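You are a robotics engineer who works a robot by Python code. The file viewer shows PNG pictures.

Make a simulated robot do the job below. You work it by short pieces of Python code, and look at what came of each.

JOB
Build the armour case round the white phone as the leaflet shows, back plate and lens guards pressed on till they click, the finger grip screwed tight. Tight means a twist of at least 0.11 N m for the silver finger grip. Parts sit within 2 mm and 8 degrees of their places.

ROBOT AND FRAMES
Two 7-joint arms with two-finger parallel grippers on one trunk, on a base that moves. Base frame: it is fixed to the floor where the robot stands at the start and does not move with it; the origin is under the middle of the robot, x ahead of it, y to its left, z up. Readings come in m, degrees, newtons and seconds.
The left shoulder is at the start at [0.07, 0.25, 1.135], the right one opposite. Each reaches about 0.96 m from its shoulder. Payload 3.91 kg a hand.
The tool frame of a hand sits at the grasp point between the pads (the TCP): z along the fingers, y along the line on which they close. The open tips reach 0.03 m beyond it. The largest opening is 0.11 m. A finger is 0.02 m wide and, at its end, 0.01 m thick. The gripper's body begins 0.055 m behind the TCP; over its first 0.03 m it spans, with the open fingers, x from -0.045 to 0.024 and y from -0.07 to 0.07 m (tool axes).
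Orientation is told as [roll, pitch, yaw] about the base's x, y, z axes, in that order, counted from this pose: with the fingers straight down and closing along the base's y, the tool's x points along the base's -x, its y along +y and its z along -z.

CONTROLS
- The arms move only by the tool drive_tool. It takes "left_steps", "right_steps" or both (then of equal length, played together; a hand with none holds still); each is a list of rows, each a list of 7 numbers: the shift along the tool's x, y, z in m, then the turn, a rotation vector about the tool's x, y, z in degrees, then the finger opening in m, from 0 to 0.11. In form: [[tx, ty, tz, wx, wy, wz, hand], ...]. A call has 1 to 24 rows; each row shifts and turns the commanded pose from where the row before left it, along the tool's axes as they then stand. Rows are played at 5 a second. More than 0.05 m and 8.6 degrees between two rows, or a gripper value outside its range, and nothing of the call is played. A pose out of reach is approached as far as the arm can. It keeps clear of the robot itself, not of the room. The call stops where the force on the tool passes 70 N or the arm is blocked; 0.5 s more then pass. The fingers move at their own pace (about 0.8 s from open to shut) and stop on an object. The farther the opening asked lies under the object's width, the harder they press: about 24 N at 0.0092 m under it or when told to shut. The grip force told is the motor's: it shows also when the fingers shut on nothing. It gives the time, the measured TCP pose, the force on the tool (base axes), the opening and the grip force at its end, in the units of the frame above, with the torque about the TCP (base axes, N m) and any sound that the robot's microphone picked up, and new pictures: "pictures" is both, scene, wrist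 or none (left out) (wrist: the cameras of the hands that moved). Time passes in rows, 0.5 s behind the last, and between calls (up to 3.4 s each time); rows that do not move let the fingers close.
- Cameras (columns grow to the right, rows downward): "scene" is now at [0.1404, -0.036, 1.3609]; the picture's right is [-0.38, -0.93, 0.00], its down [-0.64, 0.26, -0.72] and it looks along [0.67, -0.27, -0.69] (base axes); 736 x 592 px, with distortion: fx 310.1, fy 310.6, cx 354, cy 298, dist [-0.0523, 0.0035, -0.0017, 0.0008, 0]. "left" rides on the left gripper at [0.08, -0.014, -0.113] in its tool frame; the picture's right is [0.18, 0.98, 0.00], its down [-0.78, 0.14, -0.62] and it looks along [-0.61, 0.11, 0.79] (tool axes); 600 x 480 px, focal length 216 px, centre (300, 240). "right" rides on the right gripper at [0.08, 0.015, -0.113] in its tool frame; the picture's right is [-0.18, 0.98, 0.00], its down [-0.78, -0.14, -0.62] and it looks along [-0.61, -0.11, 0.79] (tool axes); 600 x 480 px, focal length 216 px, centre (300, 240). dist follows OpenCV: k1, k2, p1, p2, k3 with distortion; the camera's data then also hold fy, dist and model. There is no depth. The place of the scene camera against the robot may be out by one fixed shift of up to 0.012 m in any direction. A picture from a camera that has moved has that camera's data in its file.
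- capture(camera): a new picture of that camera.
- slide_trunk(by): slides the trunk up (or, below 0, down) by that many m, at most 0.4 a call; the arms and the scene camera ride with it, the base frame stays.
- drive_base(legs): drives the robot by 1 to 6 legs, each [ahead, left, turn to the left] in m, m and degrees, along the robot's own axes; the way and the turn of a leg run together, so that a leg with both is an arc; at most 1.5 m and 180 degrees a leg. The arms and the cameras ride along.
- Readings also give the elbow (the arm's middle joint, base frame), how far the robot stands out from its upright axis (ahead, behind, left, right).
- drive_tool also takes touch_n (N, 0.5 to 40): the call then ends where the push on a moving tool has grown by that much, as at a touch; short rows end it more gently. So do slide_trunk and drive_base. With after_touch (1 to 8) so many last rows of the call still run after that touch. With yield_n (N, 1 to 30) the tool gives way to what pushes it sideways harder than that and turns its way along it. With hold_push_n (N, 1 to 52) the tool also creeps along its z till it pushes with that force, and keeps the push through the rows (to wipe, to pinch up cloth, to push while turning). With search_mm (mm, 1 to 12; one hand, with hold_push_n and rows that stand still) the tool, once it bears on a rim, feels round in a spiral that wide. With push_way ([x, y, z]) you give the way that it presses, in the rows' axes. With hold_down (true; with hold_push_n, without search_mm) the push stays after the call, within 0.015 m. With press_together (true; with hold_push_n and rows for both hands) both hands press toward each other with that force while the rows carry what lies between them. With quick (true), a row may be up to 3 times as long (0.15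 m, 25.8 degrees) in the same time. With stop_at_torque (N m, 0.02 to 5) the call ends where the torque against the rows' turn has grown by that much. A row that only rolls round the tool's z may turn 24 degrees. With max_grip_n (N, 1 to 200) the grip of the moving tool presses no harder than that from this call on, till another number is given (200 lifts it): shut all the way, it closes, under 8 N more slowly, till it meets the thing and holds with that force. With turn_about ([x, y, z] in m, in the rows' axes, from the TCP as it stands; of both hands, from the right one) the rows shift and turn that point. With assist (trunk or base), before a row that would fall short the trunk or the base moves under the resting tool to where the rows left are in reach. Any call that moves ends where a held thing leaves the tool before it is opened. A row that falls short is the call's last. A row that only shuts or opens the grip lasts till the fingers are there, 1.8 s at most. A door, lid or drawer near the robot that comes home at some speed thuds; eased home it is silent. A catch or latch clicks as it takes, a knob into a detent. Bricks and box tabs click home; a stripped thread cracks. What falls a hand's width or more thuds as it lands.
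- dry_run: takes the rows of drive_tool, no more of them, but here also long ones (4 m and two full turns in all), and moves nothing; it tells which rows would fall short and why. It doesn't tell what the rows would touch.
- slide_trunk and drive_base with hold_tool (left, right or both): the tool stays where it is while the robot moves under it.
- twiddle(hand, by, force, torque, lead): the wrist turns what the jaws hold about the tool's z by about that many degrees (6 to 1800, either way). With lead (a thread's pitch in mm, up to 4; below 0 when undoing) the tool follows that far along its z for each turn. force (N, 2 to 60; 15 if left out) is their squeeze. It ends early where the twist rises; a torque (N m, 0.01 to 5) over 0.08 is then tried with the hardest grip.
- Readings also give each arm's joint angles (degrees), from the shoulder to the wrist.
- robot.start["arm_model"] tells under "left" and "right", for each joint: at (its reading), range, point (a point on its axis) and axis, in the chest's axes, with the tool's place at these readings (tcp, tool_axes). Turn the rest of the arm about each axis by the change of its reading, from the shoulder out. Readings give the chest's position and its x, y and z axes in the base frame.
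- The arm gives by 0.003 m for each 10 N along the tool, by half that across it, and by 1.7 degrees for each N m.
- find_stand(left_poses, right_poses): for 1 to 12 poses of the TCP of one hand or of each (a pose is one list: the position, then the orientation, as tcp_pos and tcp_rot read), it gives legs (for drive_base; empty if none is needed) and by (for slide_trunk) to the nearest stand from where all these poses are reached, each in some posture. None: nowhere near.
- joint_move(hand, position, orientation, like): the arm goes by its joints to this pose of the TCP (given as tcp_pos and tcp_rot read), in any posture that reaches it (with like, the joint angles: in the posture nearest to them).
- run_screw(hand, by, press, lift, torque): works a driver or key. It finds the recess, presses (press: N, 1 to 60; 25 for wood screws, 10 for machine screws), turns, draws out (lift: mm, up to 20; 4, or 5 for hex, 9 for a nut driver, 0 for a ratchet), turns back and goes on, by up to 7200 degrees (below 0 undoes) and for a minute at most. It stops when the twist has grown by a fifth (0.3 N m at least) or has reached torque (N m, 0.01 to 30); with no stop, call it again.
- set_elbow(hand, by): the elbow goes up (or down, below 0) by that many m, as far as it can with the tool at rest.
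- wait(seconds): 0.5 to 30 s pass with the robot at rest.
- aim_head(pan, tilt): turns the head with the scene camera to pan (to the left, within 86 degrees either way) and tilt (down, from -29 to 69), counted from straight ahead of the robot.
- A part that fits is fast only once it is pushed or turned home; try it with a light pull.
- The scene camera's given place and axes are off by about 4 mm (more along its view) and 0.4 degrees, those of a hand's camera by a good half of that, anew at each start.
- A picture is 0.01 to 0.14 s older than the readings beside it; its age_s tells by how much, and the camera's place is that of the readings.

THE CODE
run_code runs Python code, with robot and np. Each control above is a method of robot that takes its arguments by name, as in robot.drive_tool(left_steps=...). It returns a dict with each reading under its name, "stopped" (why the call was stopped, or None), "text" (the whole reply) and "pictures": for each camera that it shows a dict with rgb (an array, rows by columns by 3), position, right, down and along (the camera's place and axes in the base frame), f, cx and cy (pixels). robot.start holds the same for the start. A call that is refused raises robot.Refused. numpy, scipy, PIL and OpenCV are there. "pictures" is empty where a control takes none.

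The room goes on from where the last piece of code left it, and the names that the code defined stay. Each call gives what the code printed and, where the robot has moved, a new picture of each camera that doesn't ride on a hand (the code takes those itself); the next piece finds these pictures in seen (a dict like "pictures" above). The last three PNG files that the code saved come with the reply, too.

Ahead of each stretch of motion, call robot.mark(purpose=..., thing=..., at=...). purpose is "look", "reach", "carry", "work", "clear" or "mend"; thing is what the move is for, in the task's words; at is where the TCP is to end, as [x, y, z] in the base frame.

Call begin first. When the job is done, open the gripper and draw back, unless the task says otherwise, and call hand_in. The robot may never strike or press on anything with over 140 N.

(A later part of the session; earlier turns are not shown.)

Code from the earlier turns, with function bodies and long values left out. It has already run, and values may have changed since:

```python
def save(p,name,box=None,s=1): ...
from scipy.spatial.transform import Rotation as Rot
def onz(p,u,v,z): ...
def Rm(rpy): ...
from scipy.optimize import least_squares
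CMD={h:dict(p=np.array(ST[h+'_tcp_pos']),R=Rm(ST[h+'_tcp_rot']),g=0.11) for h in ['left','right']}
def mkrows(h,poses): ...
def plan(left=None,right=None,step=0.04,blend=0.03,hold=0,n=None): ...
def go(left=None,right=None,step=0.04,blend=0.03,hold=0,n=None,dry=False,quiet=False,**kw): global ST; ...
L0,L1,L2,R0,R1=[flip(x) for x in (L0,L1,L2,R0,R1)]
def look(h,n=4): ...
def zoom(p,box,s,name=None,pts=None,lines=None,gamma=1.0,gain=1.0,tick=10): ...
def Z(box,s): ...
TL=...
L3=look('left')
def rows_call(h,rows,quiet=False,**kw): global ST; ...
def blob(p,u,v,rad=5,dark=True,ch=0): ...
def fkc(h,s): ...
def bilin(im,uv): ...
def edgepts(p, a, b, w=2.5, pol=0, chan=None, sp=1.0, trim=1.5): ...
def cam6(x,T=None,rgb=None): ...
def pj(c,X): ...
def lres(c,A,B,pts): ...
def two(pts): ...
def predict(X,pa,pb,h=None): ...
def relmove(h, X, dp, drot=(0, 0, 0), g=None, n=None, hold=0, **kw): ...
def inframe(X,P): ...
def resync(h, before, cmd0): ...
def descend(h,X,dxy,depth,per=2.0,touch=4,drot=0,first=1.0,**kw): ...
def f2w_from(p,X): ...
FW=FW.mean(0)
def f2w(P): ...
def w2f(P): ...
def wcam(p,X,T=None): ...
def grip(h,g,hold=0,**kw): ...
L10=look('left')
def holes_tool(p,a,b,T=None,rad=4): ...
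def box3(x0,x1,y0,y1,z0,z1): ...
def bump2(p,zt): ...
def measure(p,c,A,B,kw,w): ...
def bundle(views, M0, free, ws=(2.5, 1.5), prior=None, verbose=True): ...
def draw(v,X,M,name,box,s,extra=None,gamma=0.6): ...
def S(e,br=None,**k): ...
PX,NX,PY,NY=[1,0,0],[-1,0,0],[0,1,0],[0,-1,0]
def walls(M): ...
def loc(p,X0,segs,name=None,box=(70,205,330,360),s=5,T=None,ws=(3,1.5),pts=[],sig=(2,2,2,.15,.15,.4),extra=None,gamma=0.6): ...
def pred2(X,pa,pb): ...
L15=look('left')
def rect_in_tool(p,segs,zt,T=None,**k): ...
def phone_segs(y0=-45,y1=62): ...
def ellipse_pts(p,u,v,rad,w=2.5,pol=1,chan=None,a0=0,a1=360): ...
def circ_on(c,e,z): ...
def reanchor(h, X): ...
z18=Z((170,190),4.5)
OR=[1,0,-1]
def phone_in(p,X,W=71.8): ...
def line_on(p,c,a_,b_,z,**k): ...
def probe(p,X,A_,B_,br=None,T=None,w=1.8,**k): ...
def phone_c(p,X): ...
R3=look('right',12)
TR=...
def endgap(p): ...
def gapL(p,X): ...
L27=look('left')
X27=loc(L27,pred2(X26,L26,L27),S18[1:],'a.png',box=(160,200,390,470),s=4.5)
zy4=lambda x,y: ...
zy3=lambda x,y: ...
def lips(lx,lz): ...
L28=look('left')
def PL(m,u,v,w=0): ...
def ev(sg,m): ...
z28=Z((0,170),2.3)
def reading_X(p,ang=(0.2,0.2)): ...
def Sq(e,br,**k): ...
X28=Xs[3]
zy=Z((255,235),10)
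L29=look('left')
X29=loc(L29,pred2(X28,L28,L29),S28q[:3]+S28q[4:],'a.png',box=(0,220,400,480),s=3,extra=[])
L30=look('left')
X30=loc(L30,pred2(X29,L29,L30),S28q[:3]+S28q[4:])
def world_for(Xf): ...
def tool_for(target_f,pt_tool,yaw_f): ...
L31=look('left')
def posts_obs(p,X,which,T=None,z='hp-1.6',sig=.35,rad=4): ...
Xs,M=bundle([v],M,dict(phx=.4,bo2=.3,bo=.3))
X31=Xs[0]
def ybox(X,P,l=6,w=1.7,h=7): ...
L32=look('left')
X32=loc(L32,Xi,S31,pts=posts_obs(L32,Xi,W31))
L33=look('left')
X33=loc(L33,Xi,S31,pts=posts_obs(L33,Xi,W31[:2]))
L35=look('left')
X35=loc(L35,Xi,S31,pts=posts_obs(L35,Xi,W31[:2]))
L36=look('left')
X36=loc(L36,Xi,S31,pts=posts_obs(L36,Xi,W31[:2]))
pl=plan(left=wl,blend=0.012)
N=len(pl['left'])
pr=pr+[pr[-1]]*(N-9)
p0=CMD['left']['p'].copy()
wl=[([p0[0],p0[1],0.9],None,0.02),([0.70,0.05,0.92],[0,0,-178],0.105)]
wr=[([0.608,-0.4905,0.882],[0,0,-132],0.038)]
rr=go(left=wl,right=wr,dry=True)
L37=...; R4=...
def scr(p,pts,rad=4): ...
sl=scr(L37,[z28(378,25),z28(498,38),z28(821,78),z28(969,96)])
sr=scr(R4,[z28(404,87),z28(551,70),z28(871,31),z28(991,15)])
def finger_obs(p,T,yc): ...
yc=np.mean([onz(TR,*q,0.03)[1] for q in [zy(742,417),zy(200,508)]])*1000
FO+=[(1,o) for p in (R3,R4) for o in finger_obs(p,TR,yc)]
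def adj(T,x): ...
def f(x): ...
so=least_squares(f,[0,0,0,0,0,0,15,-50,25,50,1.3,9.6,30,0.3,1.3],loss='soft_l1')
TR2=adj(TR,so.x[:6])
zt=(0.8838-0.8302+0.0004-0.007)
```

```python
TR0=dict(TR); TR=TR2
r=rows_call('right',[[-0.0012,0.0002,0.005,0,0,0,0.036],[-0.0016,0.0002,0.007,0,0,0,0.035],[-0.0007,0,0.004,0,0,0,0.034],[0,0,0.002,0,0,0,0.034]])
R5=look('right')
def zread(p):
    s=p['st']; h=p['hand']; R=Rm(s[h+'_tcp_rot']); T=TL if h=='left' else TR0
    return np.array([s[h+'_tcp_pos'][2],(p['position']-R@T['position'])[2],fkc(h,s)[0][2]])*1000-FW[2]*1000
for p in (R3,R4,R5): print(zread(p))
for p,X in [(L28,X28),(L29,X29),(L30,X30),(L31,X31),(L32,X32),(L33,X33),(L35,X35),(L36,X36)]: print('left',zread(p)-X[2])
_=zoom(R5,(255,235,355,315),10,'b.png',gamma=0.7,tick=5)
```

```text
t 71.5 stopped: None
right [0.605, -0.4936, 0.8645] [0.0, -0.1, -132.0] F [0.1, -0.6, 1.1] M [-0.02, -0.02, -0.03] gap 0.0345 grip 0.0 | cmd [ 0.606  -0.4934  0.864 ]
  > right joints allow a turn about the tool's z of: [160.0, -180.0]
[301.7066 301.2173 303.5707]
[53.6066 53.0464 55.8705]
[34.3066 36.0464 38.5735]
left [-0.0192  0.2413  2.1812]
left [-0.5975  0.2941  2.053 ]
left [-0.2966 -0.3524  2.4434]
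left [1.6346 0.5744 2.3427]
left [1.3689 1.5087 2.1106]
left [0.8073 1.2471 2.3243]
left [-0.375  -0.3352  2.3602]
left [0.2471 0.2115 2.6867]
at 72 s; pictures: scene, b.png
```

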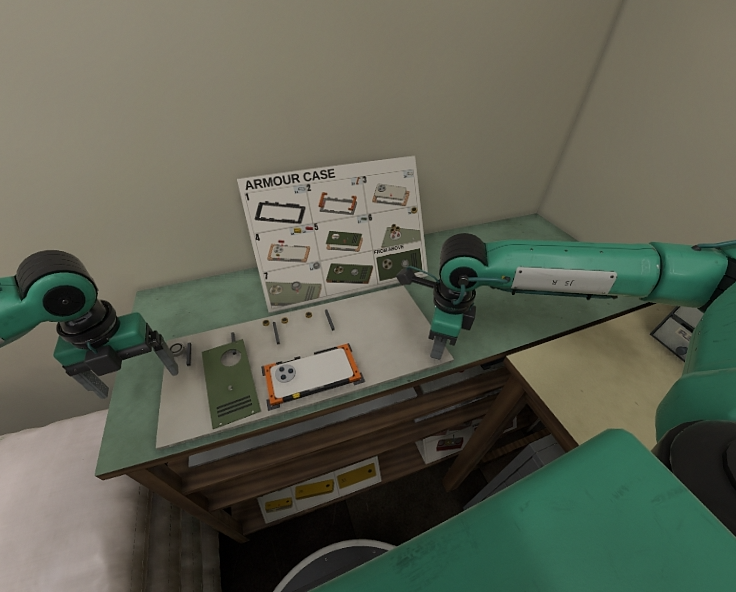

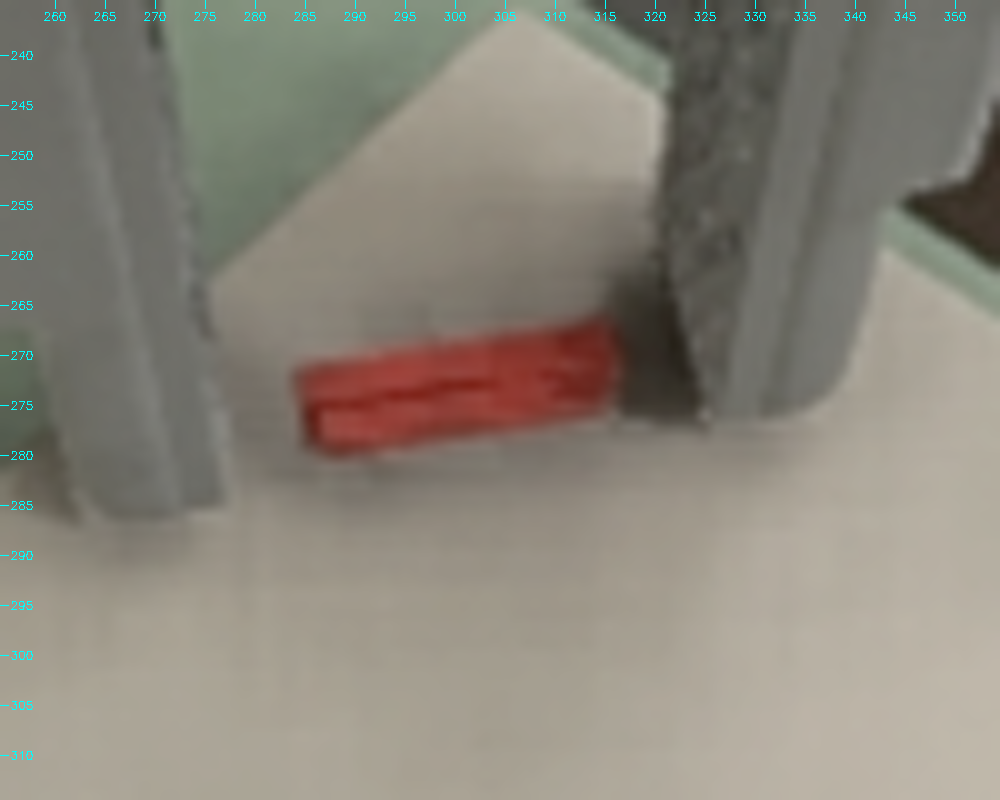

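```python
r=rows_call('right',[[0,0,0.0003,0,0,0,0.030],[0,0,0,0,0,0,0.01],[0,0,0,0,0,0,0.01]],max_grip_n=10)
R6=look('right'); print(zread(R6))
_=zoom(R6,(265,245,335,300),14,'b.png',gamma=0.7,tick=5)
```

```text
t 72.9 stopped: None
right [0.6041, -0.4911, 0.8643] [0.1, -0.1, -132.0] F [0.1, 0.2, -0.2] M [0.04, 0.02, 0.02] gap 0.0237 grip 8.8 | cmd [ 0.606  -0.4934  0.8637]
  > left_mean force: [0.14, -0.41, -0.16]
  > right_mean force: [0.1, 0.25, 0.59]
  > right joints allow a turn about the tool's z of: [160.0, -180.0]
[34.1066 35.4213 38.0503]
at 73 s; pictures: scene, b.png
```

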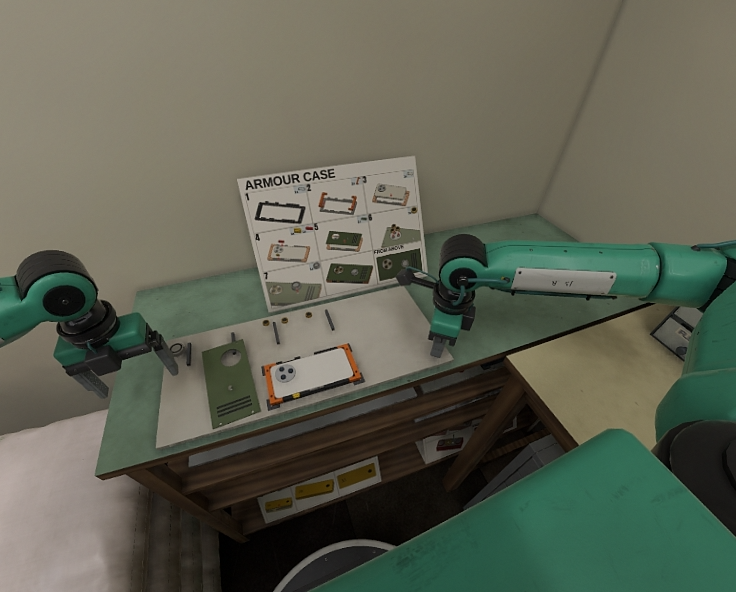

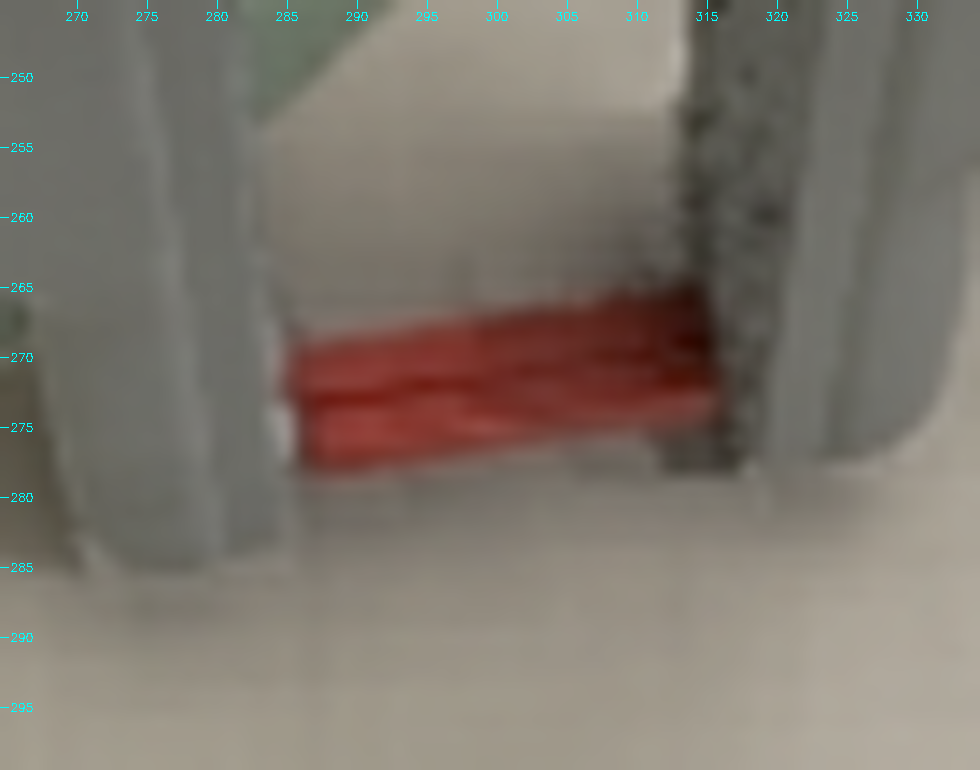

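```python
zr14=Z((265,245),14); RED=[1,-1,0]
def red_in(p,zt):
    q=two(edgepts(p,zr14(300,338),zr14(660,290),chan=[0,1,0])); far=np.array([onz(TR,*u,zt) for u in q])*1000
    return far
ZT=0.0285
far=red_in(R6,ZT); print(far,[ (onz(TR,*zr14(*q),ZT)*1000).round(2) for q in [(287,365),(710,310),(450,380)]])
RP=np.array([far[:,0].mean()/1000+0.0017,0.0014,ZT])
pw_,rw=tool_for([38.6,38.1,25],RP,-180); print(pw_,rw)
robot.mark(purpose='carry',thing='red button',at=[float(pw_[0]),float(pw_[1]),0.873])
p0=CMD['right']['p'].copy()
wp=[([p0[0],p0[1],0.897],None),(pw_,rw)]
rr=go(right=wp,dry=True)
if 'every row' in rr['text']:
    r=go(right=wp,blend=0.012)
    R7=look('right'); print(zread(R7))
    _=zoom(R7,(70,190,420,330),4,'a.png',gamma=0.6)
    _=zoom(R7,(265,245,335,300),14,'b.png',gamma=0.6,tick=5)
```

```text
[[-1.4909 -2.9013 28.5   ]
 [-1.5175  7.1786 28.5   ]] [array([-0.38, 12.5 , 28.5 ]), array([  0.36, -10.51,  28.5 ]), array([ 2.09,  4.09, 28.5 ])]
[ 0.6842 -0.1995  0.8834] [0, 0, np.float64(-183.47788286581118)]
11 every row is in reach
t 76.3 stopped: None
right [0.6842, -0.1948, 0.8859] [0.3, -0.1, 176.4] F [0.8, 0.0, 0.4] M [0.0, -0.02, 0.03] gap 0.0237 grip 9.0 | cmd [ 0.6842 -0.1995  0.8834]
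  > right joints allow a turn about the tool's z of: [90.0, -250.0]
[55.7066 56.8721 58.5664]
at 76 s; pictures: scene, a.png, b.png
```

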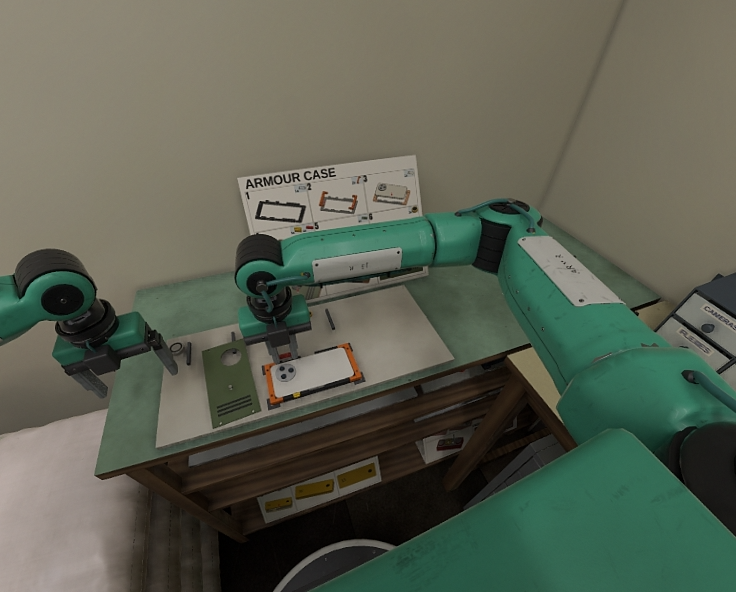

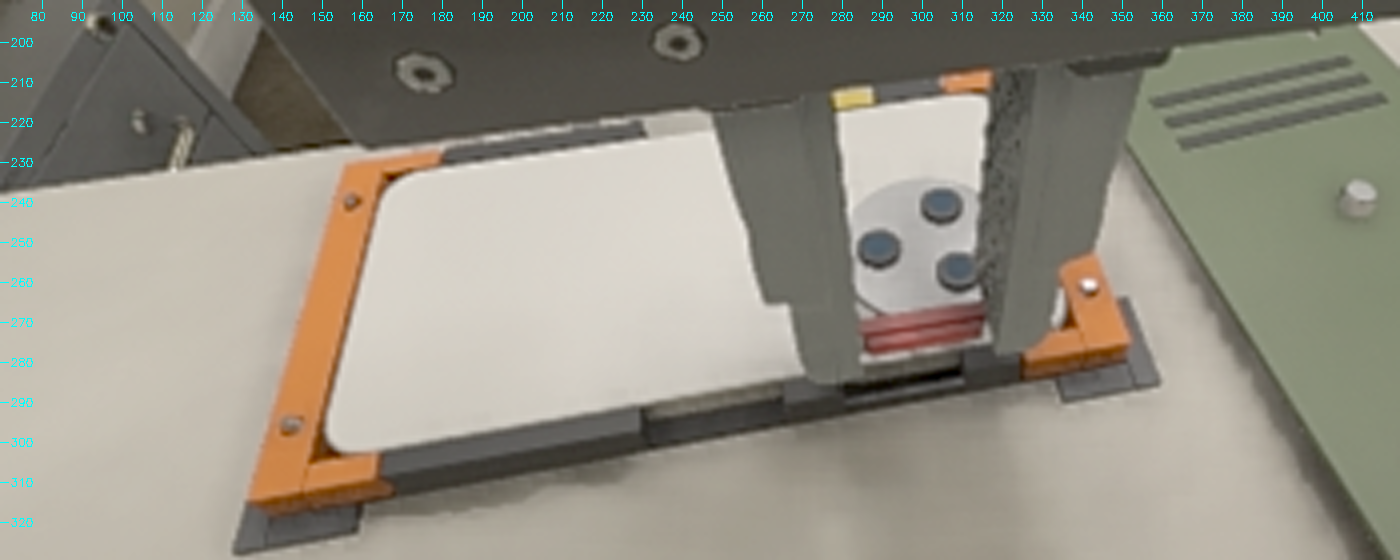

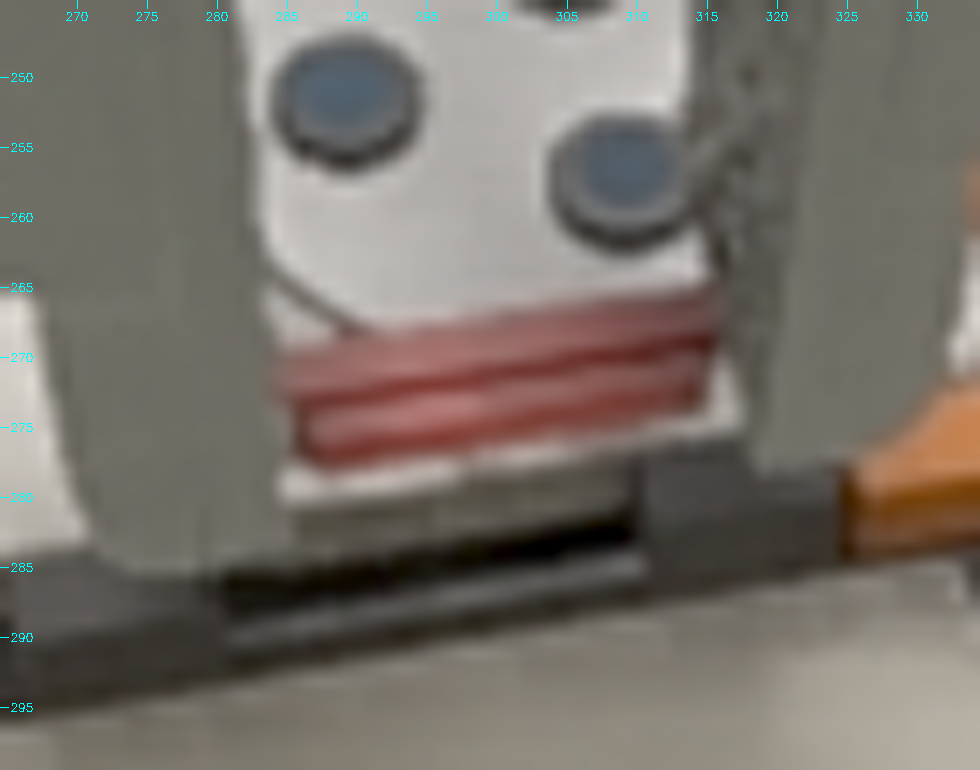

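```python
z7r=Z((70,190),4)
M.update(phx2=36.0)
SR=[S('[A,-60,0],[A,60,0]',PX),S('[phx2,-58,10.2],[phx2,-17,10.2]',NX),S('[40,bo,bz],[22,bo,bz]',NY,chan=OR,sig=.3),S('[-40,-bo2,bz],[40,-bo2,bz]',PY,chan=OR,sig=.3),
    S('[-A,-58,hw],[-A,-16,hw]',NX),S('[36.7,-f1,hw],[36.7,-f1,t]',NY,sig=.3),S('[36.7,f1,hw],[36.7,f1,t]',PY,sig=.3),S('[42,63.0,bz],[36.7,63.0,bz]',PY,chan=OR,sig=.4)]
Xi=reading_X(R7); print(Xi)
Xi=loc(R7,Xi,[],T=TR,pts=[('[28.2,py,11]',z7r(1089,286),.5),('[28.2,-py,11]',z7r(291,425),.5),('[-28.2,-py,11]',z7r(351,201),.5)],sig=(4,4,2,.3,.3,.4))
WR=[(1,1),(1,-1),(-1,-1)]
v=dict(p=R7,X=Xi,T=TR,segs=SR,pts=posts_obs(R7,Xi,WR,T=TR),sig=(2,2,1.5,.3,.3,.4))
Xs,M=bundle([v],M,dict(phx2=.4)); XR7=Xs[0]
_=draw(v,XR7,M,'a.png',(220,245,370,310),9,extra=walls(M)+lips(41.2,5)+ybox(XR7,RP,l=12))
print(inframe(XR7,RP),red_in(R7,ZT))
```

```text
[ 37.0137  44.7913  56.1973   0.2      0.2    179.7279]
[ 37.94  43.37  56.41   0.36   0.15 179.29] was [ 37.01  44.79  56.2    0.2    0.2  179.73]
{}
pts [-0.   0.4  0.  -0.  -0.1 -0.4]
[ 39.08  42.59  56.8   -0.3   -0.78 178.99] was [ 37.94  43.37  56.41   0.36   0.15 179.29]
{'phx2': (36.62, 0.16)}
  big 0 [36.7,-f1,hw],[36.7,-f1,t] [-0.88 -0.34]
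pts [-0.1  1.1  0.1  0.9  3.3  2.2]
[38.872  41.3397 28.2907] [[-1.5558 -2.9069 28.5   ]
 [-1.7485  7.1658 28.5   ]]
at 76 s; pictures: a.png
```

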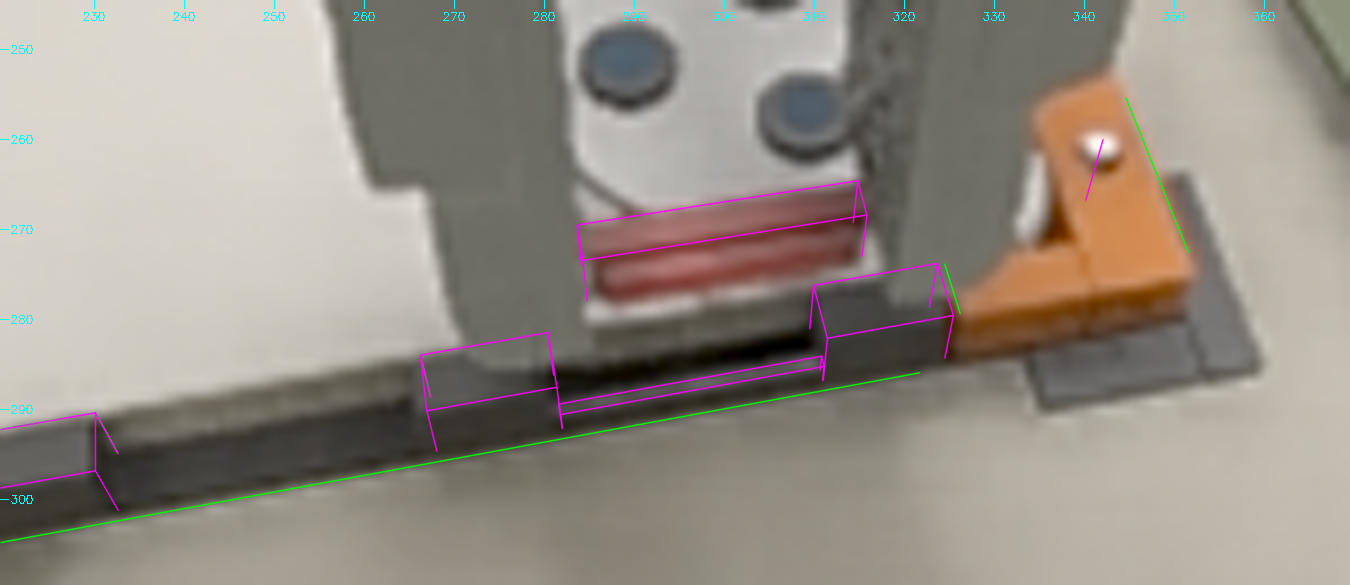

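```python
r=relmove('right',XR7,[0.0,-3.3,-9.3],[0,0,0.8],n=3,hold=1)
R8=look('right'); print(zread(R8))
Xi=pred2(XR7,R7,R8); Xi[3:5]=[0.1,-0.2]
XR8=loc(R8,Xi,SR,T=TR,pts=posts_obs(R8,Xi,WR,T=TR),ws=(3,2,1.5))
bx=(255,245,345,300)
save(np.vstack([zoom(R8,bx,12,gamma=0.6,tick=5),draw(dict(p=R8,T=TR,segs=SR),XR8,M,None,bx,12,extra=walls(M)+lips(41.2,5)+ybox(XR8,RP,l=12))]),'a.png')
print(inframe(XR8,RP))
L38=look('left'); _=zoom(L38,(0,170,150,280),7,'b.png',gamma=0.6)
```

```text
t 77.2 stopped: None
right [0.6846, -0.2013, 0.8755] [0.0, -0.1, 177.1] F [0.5, 0.6, -0.6] M [0.02, 0.01, -0.01] gap 0.0237 grip 9.4 | cmd [ 0.6842 -0.2029  0.8741]
  > right joints allow a turn about the tool's z of: [90.0, -250.0]
[45.3066 45.3464 48.1485]
[ 39.44  37.83  45.55   0.15  -0.52 180.21] was [ 39.44  37.69  46.71   0.1   -0.2  179.87]
{}
  big 0 [36.7,-f1,hw],[36.7,-f1,t] [1.41 1.12]
pts [-0.2  2.4  0.4  0.7 -5.  15.7]
[39.3802 36.355  17.0521]
at 77 s; pictures: scene, a.png, b.png
```

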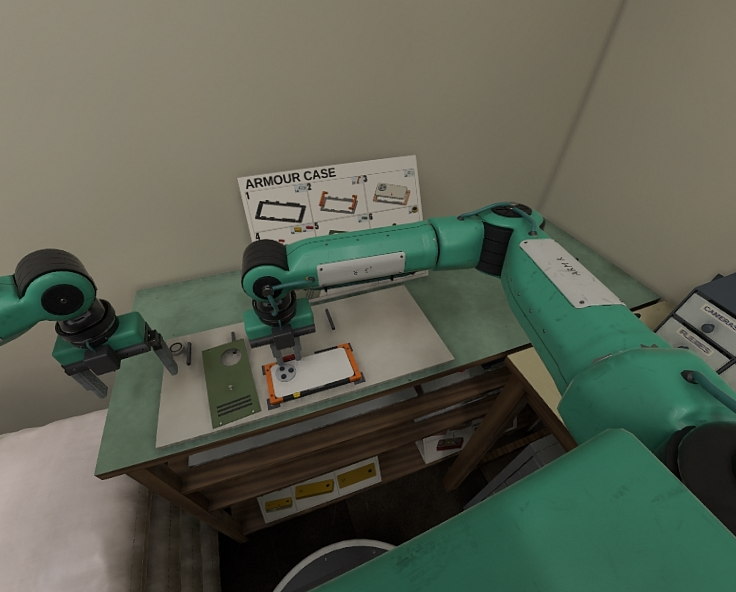

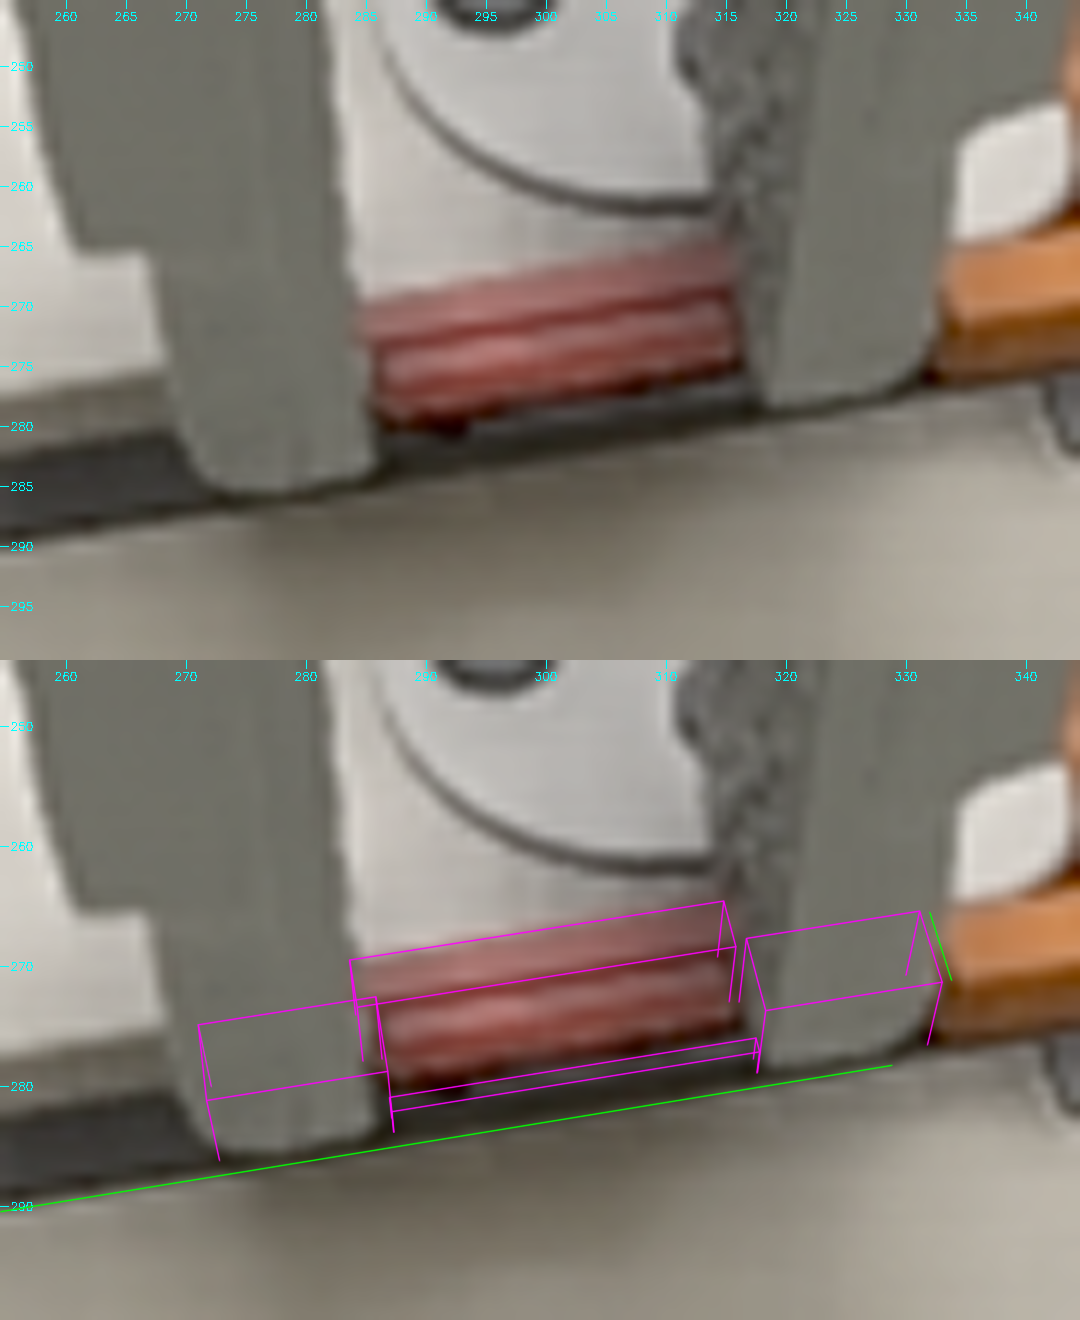

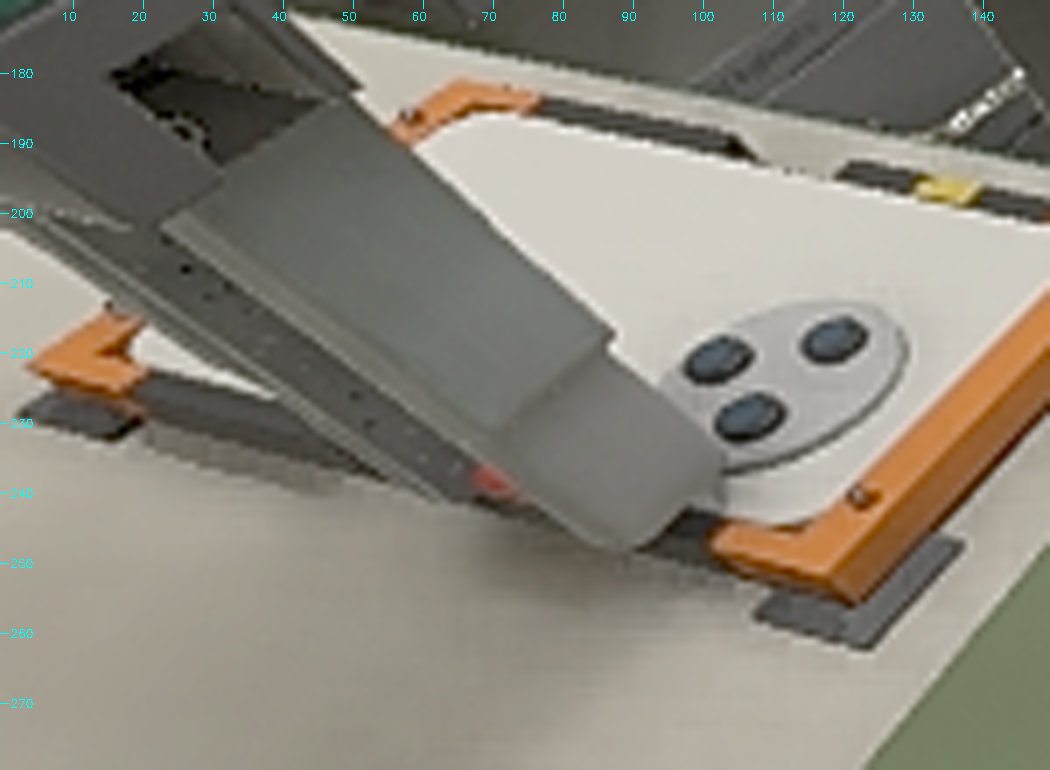

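```python
RP[1]=0.00125
SR2=[s_ for i,s_ in enumerate(SR) if i not in (5,7)]
R8b=look('right'); XR8=loc(R8b,XR8,SR2,T=TR,pts=posts_obs(R8b,XR8,WR[:2],T=TR)); c_=inframe(XR8,RP); print(c_)
r=relmove('right',XR8,[38.7-c_[0],38.1-c_[1],0.5],[0,0,-0.15],n=1,hold=2)
R9=look('right'); print(zread(R9))
Xi=pred2(XR8,R8,R9)
XR9=loc(R9,Xi,SR2,T=TR,pts=posts_obs(R9,Xi,WR[:2],T=TR),ws=(3,2,1.5))
bx=(255,245,365,300)
save(np.vstack([zoom(R9,bx,11,gamma=0.6,tick=5),draw(dict(p=R9,T=TR,segs=SR2),XR9,M,None,bx,11,extra=walls(M)+lips(41.2,5)+ybox(XR9,RP,l=12))]),'a.png')
print(inframe(XR9,RP))
```

```text
[ 39.54  37.79  45.51   0.14  -0.59 180.12] was [ 39.44  37.83  45.55   0.15  -0.52 180.21]
{}
  big 0 [-A,-58,hw],[-A,-16,hw] [-0.06  0.47]
pts [-0.2  1.8  0.1  1. ]
[39.4492 36.4691 17.0085]
t 77.9 stopped: None
right [0.6838, -0.1999, 0.8763] [0.0, -0.1, 177.1] F [-0.2, -0.6, 0.7] M [0.03, -0.01, 0.01] gap 0.0237 grip 9.0 | cmd [ 0.6835 -0.2012  0.8746]
  > left_mean force: [0.1, 0.06, 0.38]
  > right_mean force: [0.0, 0.41, -0.29]
  > right joints allow a turn about the tool's z of: [90.0, -250.0]
[46.1066 47.2464 48.1934]
[  38.47   39.08   45.56    0.09   -0.48 -179.86] was [  38.95   39.01   45.96    0.14   -0.49 -179.98]
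{}
  big 0 [-A,-58,hw],[-A,-16,hw] [-0.41  0.43]
pts [-0.3  1.9  0.8  0.9]
[38.428  37.7885 17.0576]
at 78 s; pictures: scene, a.png
```

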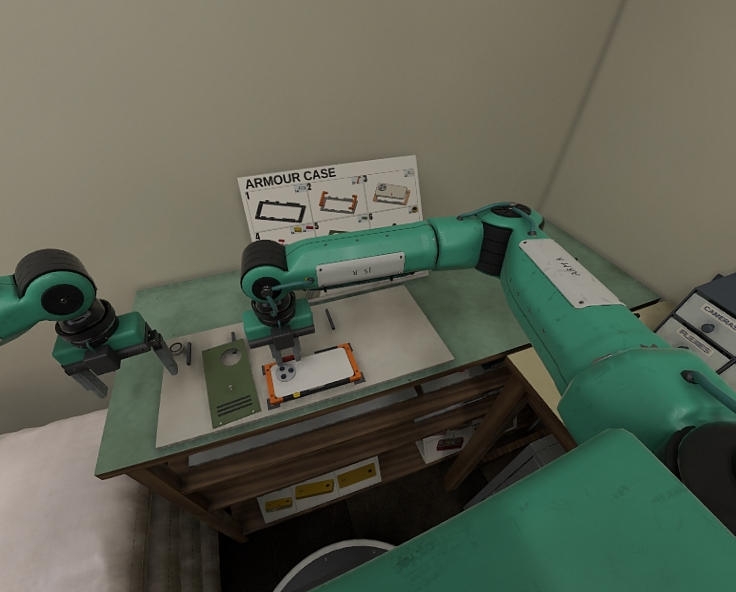

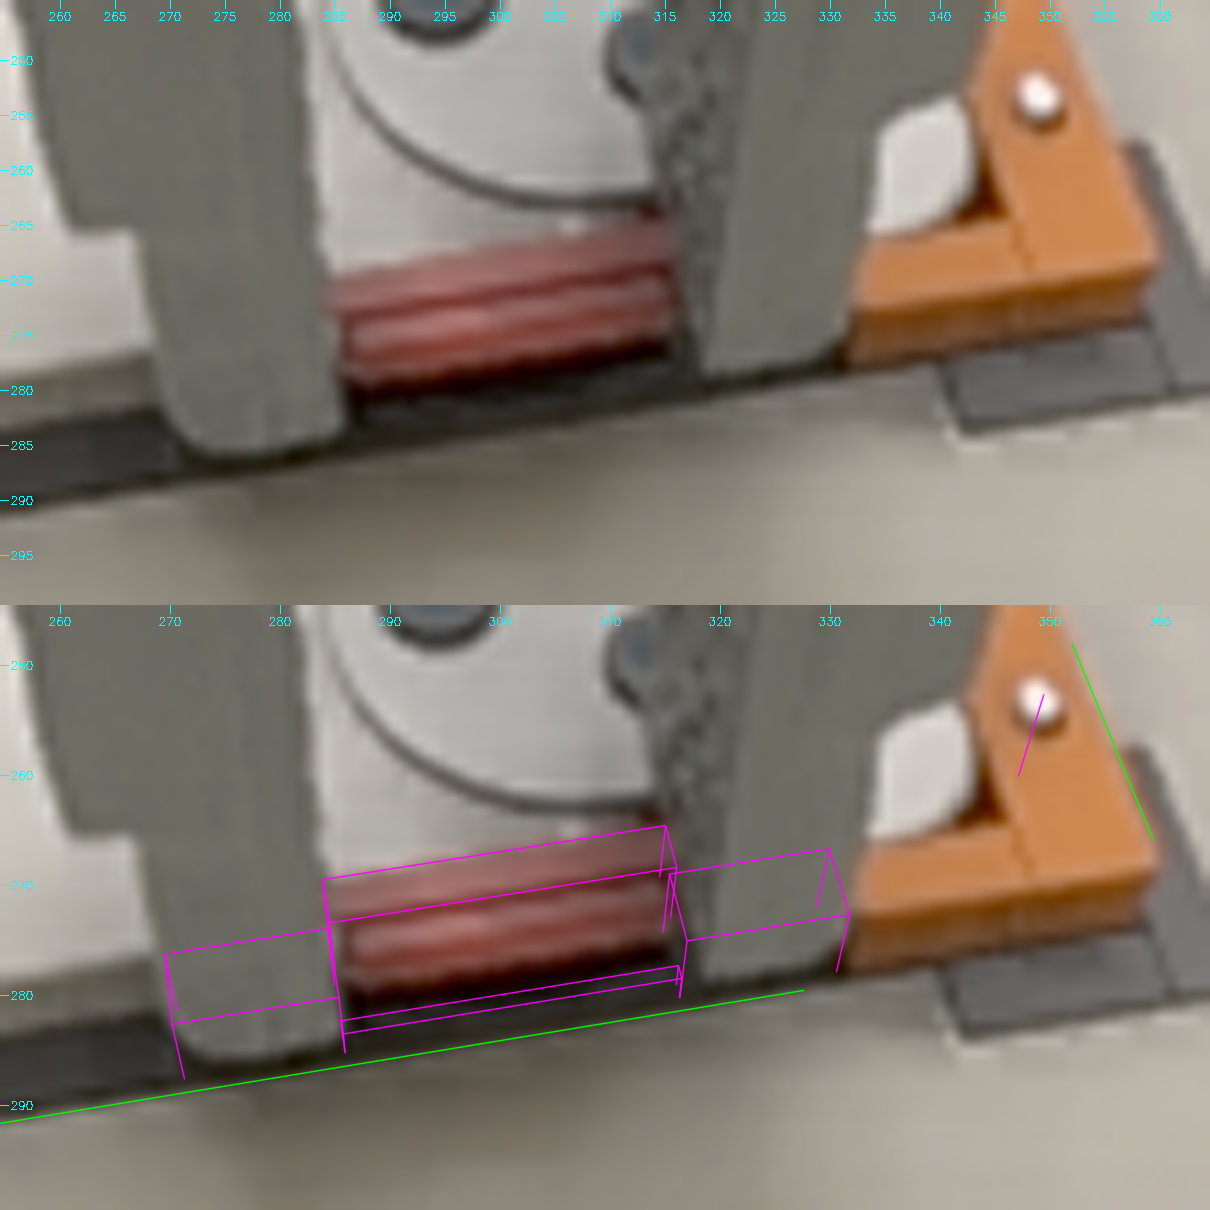

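```python
r=descend('right',XR9,[0.25,0.25],3.4,per=1.0,touch=4,first=0.4)
R10=look('right'); print(zread(R10))
Xi=pred2(XR9,R9,R10)
XR10=loc(R10,Xi,SR2,T=TR,pts=posts_obs(R10,Xi,WR[:2],T=TR),ws=(3,2,1.5))
save(np.vstack([zoom(R10,bx,11,gamma=0.6,tick=5),draw(dict(p=R10,T=TR,segs=SR2),XR10,M,None,bx,11,extra=walls(M)+lips(41.2,5)+ybox(XR10,RP,l=12))]),'a.png')
print(inframe(XR10,RP))
```

```text
t 79.5 stopped: stopped in row 4 (right hand): the force on the tool changed by as much as was asked; the commanded pose now lies on the row's line, as far along as the tool got
right [0.6828, -0.2008, 0.8733] [0.1, -0.1, 177.1] F [0.1, 1.0, 0.1] M [0.02, 0.0, -0.02] gap 0.0237 grip 8.7 | cmd [ 0.6835 -0.2012  0.8746]
  > right joints allow a turn about the tool's z of: [90.0, -250.0]
  > stopped in row 4 (right hand): the force on the tool changed by as much as was asked; the commanded pose now lies on the row's line, as far along as the tool got
[43.1066 45.1213 47.4647]
[  38.96   39.11   44.87    0.01   -0.83 -179.94] was [  37.95   39.25   44.08   -0.02   -0.57 -179.76]
{}
pts [-0.5  2.1  0.3  1.3]
[38.7435 37.8501 16.3676]
at 79 s; pictures: scene, a.png
```

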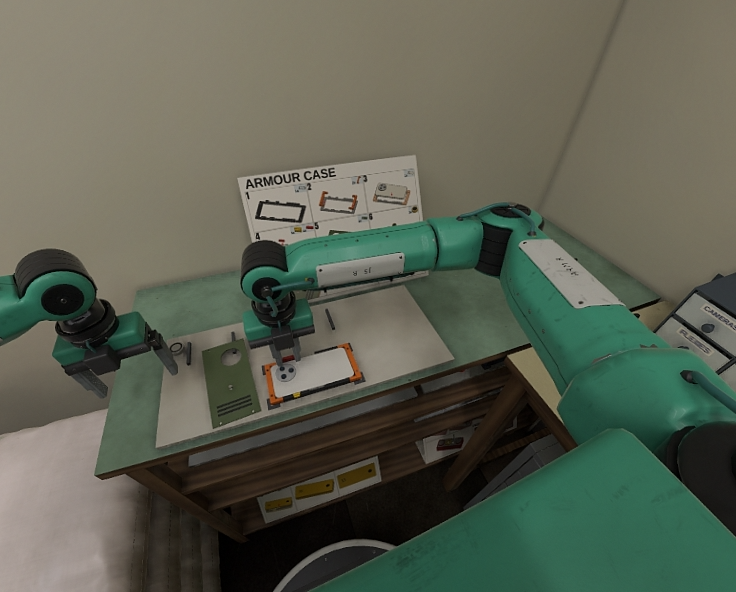

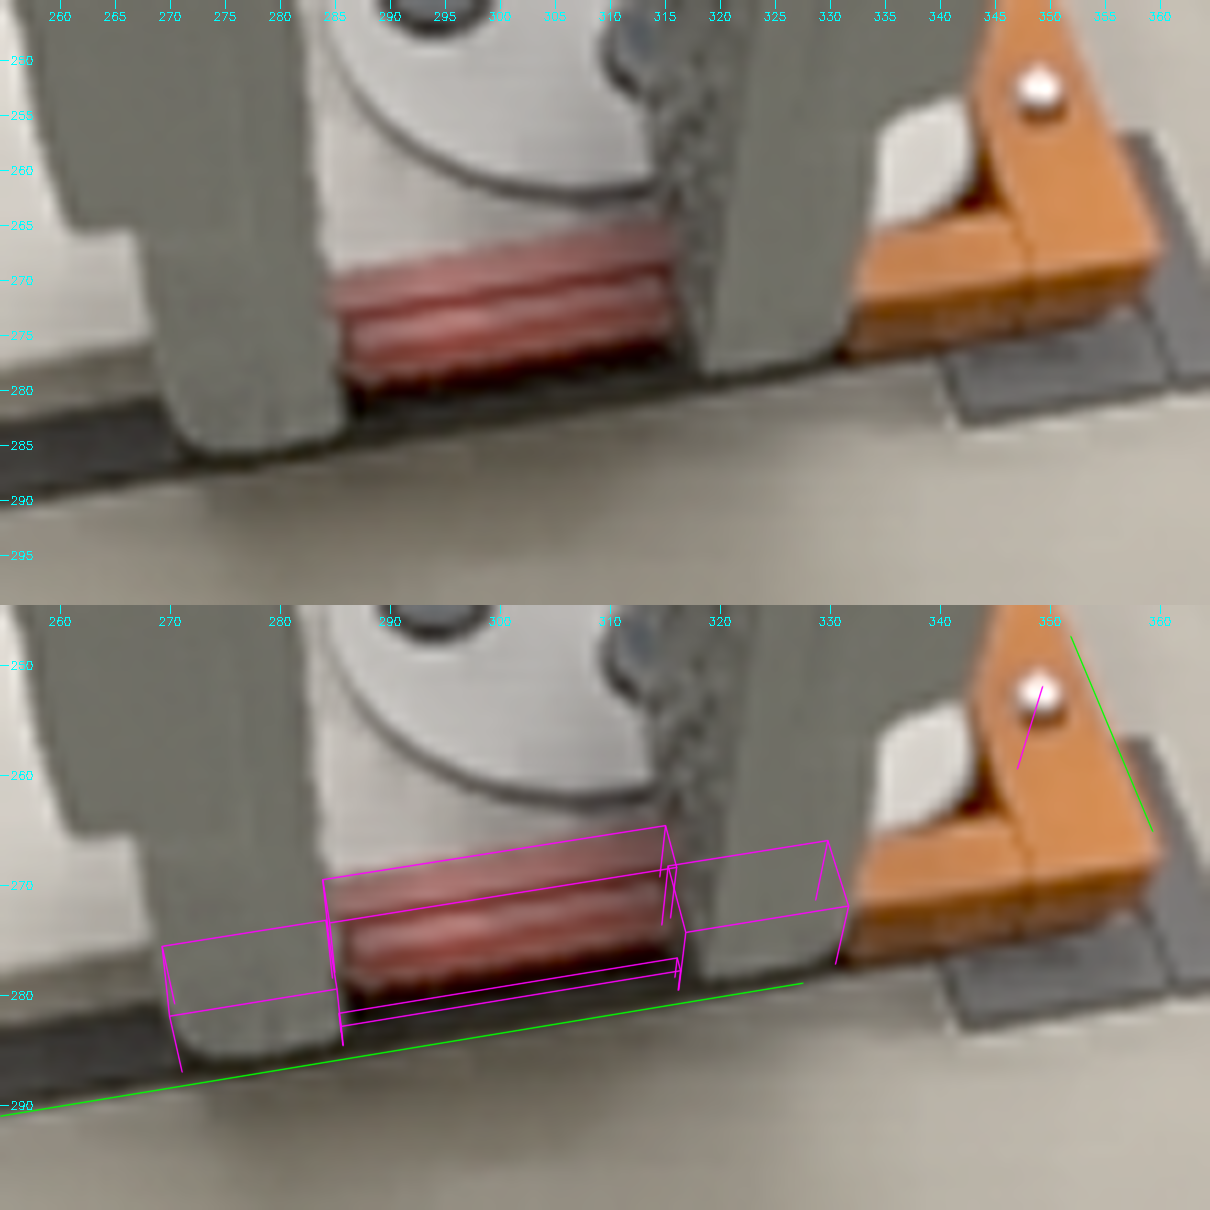

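```python
def circ(cx,cy,r_,z,n=48): return [[cx+r_*np.cos(a_),cy+r_*np.sin(a_),z] for a_ in np.linspace(0,2*np.pi,n)]
def circ_meas(p,c,cx,cy,r_,z,pol,w=2.0,a0=0,a1=360,chan=None,da=6):
    im=p['rgb'].astype(np.float32); im=im.mean(2) if chan is None else im@np.array(chan,np.float32)
    th=np.radians(np.arange(a0,a1,da)); f_=lambda t_,rr:pj(c,np.stack([cx+rr*np.cos(t_),cy+rr*np.sin(t_),z+0*t_],1))
    P0_=f_(th,r_); tn=f_(th+0.01,r_)-P0_; n=np.stack([tn[:,1],-tn[:,0]],1); n/=np.linalg.norm(n,axis=1)[:,None]; n*=np.sign(((f_(th,r_+0.1)-P0_)*n).sum(1))[:,None]
    ds=np.arange(-w,w+1e-6,0.1); P=P0_[:,None]+n[:,None]*ds[None,:,None]
    g=(bilin(im,P+0.7*n[:,None])-bilin(im,P-0.7*n[:,None]))*pol if pol else -bilin(im,P)
    k=g.argmax(1); ok=(k>0)&(k<len(ds)-1)
    return P[np.arange(len(th)),k][ok]
c27=cam6(X27)
print('island',circ_on(c27,circ_meas(L27,c27,11.3,48.4,20.2,12,0,w=3),0.012))
LZ=14.5
LENS=[circ_on(c27,ellipse_pts(L27,*z18(*q),8.6),LZ/1000) for q in [(448,564),(347,673),(484,700)]]; print(LENS)
ex=[circ(11.3,48.4,20.2,10),circ(11.3,48.4,20.2,12)]+[circ(l_[0],l_[1],5,LZ) for l_ in LENS]
X28b=X28+[0,-1,0,0,0,0]
ims=[]
for p,X,T,bx_ in [(L28,X28b,TL,(0,285,45,335)),(R7,XR7,TR,(275,228,320,278)),(R10,XR10,TR,(277,220,322,270))]:
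    ims.append(np.vstack([zoom(p,bx_,10,gamma=0.8,tick=5),draw(dict(p=p,T=T),X,M,None,bx_,10,extra=ex,gamma=0.8)]))
save(np.hstack(ims),'a.png')
c7=cam6(XR7,TR)
for nm,A_,B_,br in [('f4',[41.7,50.4,5],[37,50.4,3],PY),('f4top',[36.7,50.4,10],[36.7,50.4,4],NY),('f3',[41,25.8,3],[37,25.8,3],NY),('-f1',[36.7,14.25,10],[36.7,14.25,3],NY),('f1',[36.7,-14.25,10],[36.7,-14.25,3],PY)]:
    e=measure(R7,c7,A_,B_,dict(bright=br),2.0); print(nm,len(e),np.mean([onz(c7,*u,(A_[2]+B_[2])/2000) for u in e],0)*1000 if len(e) else None)
bx_=(260,268,330,300)
save(np.vstack([zoom(R7,bx_,16,gamma=0.45,tick=5),draw(dict(p=R7,T=TR),XR7,M,None,bx_,16,extra=walls(M),gamma=0.45)]),'b.png')
```

```text
island [11.592  48.5783 19.4611  0.1873]
[array([11.4449, 37.9454,  5.1848,  0.1483]), array([20.6377, 53.7574,  5.1541,  0.1218]), array([ 2.4347, 53.807 ,  5.0652,  0.0995])]
f4 5 [39.4589 51.0668  4.    ]
f4top 4 [36.3653 50.043   7.    ]
f3 4 [38.6696 25.1578  3.    ]
-f1 3 [36.2663 14.8255  6.5   ]
f1 6 [ 36.3587 -13.826    6.5   ]
at 79 s; pictures: a.png, b.png
```

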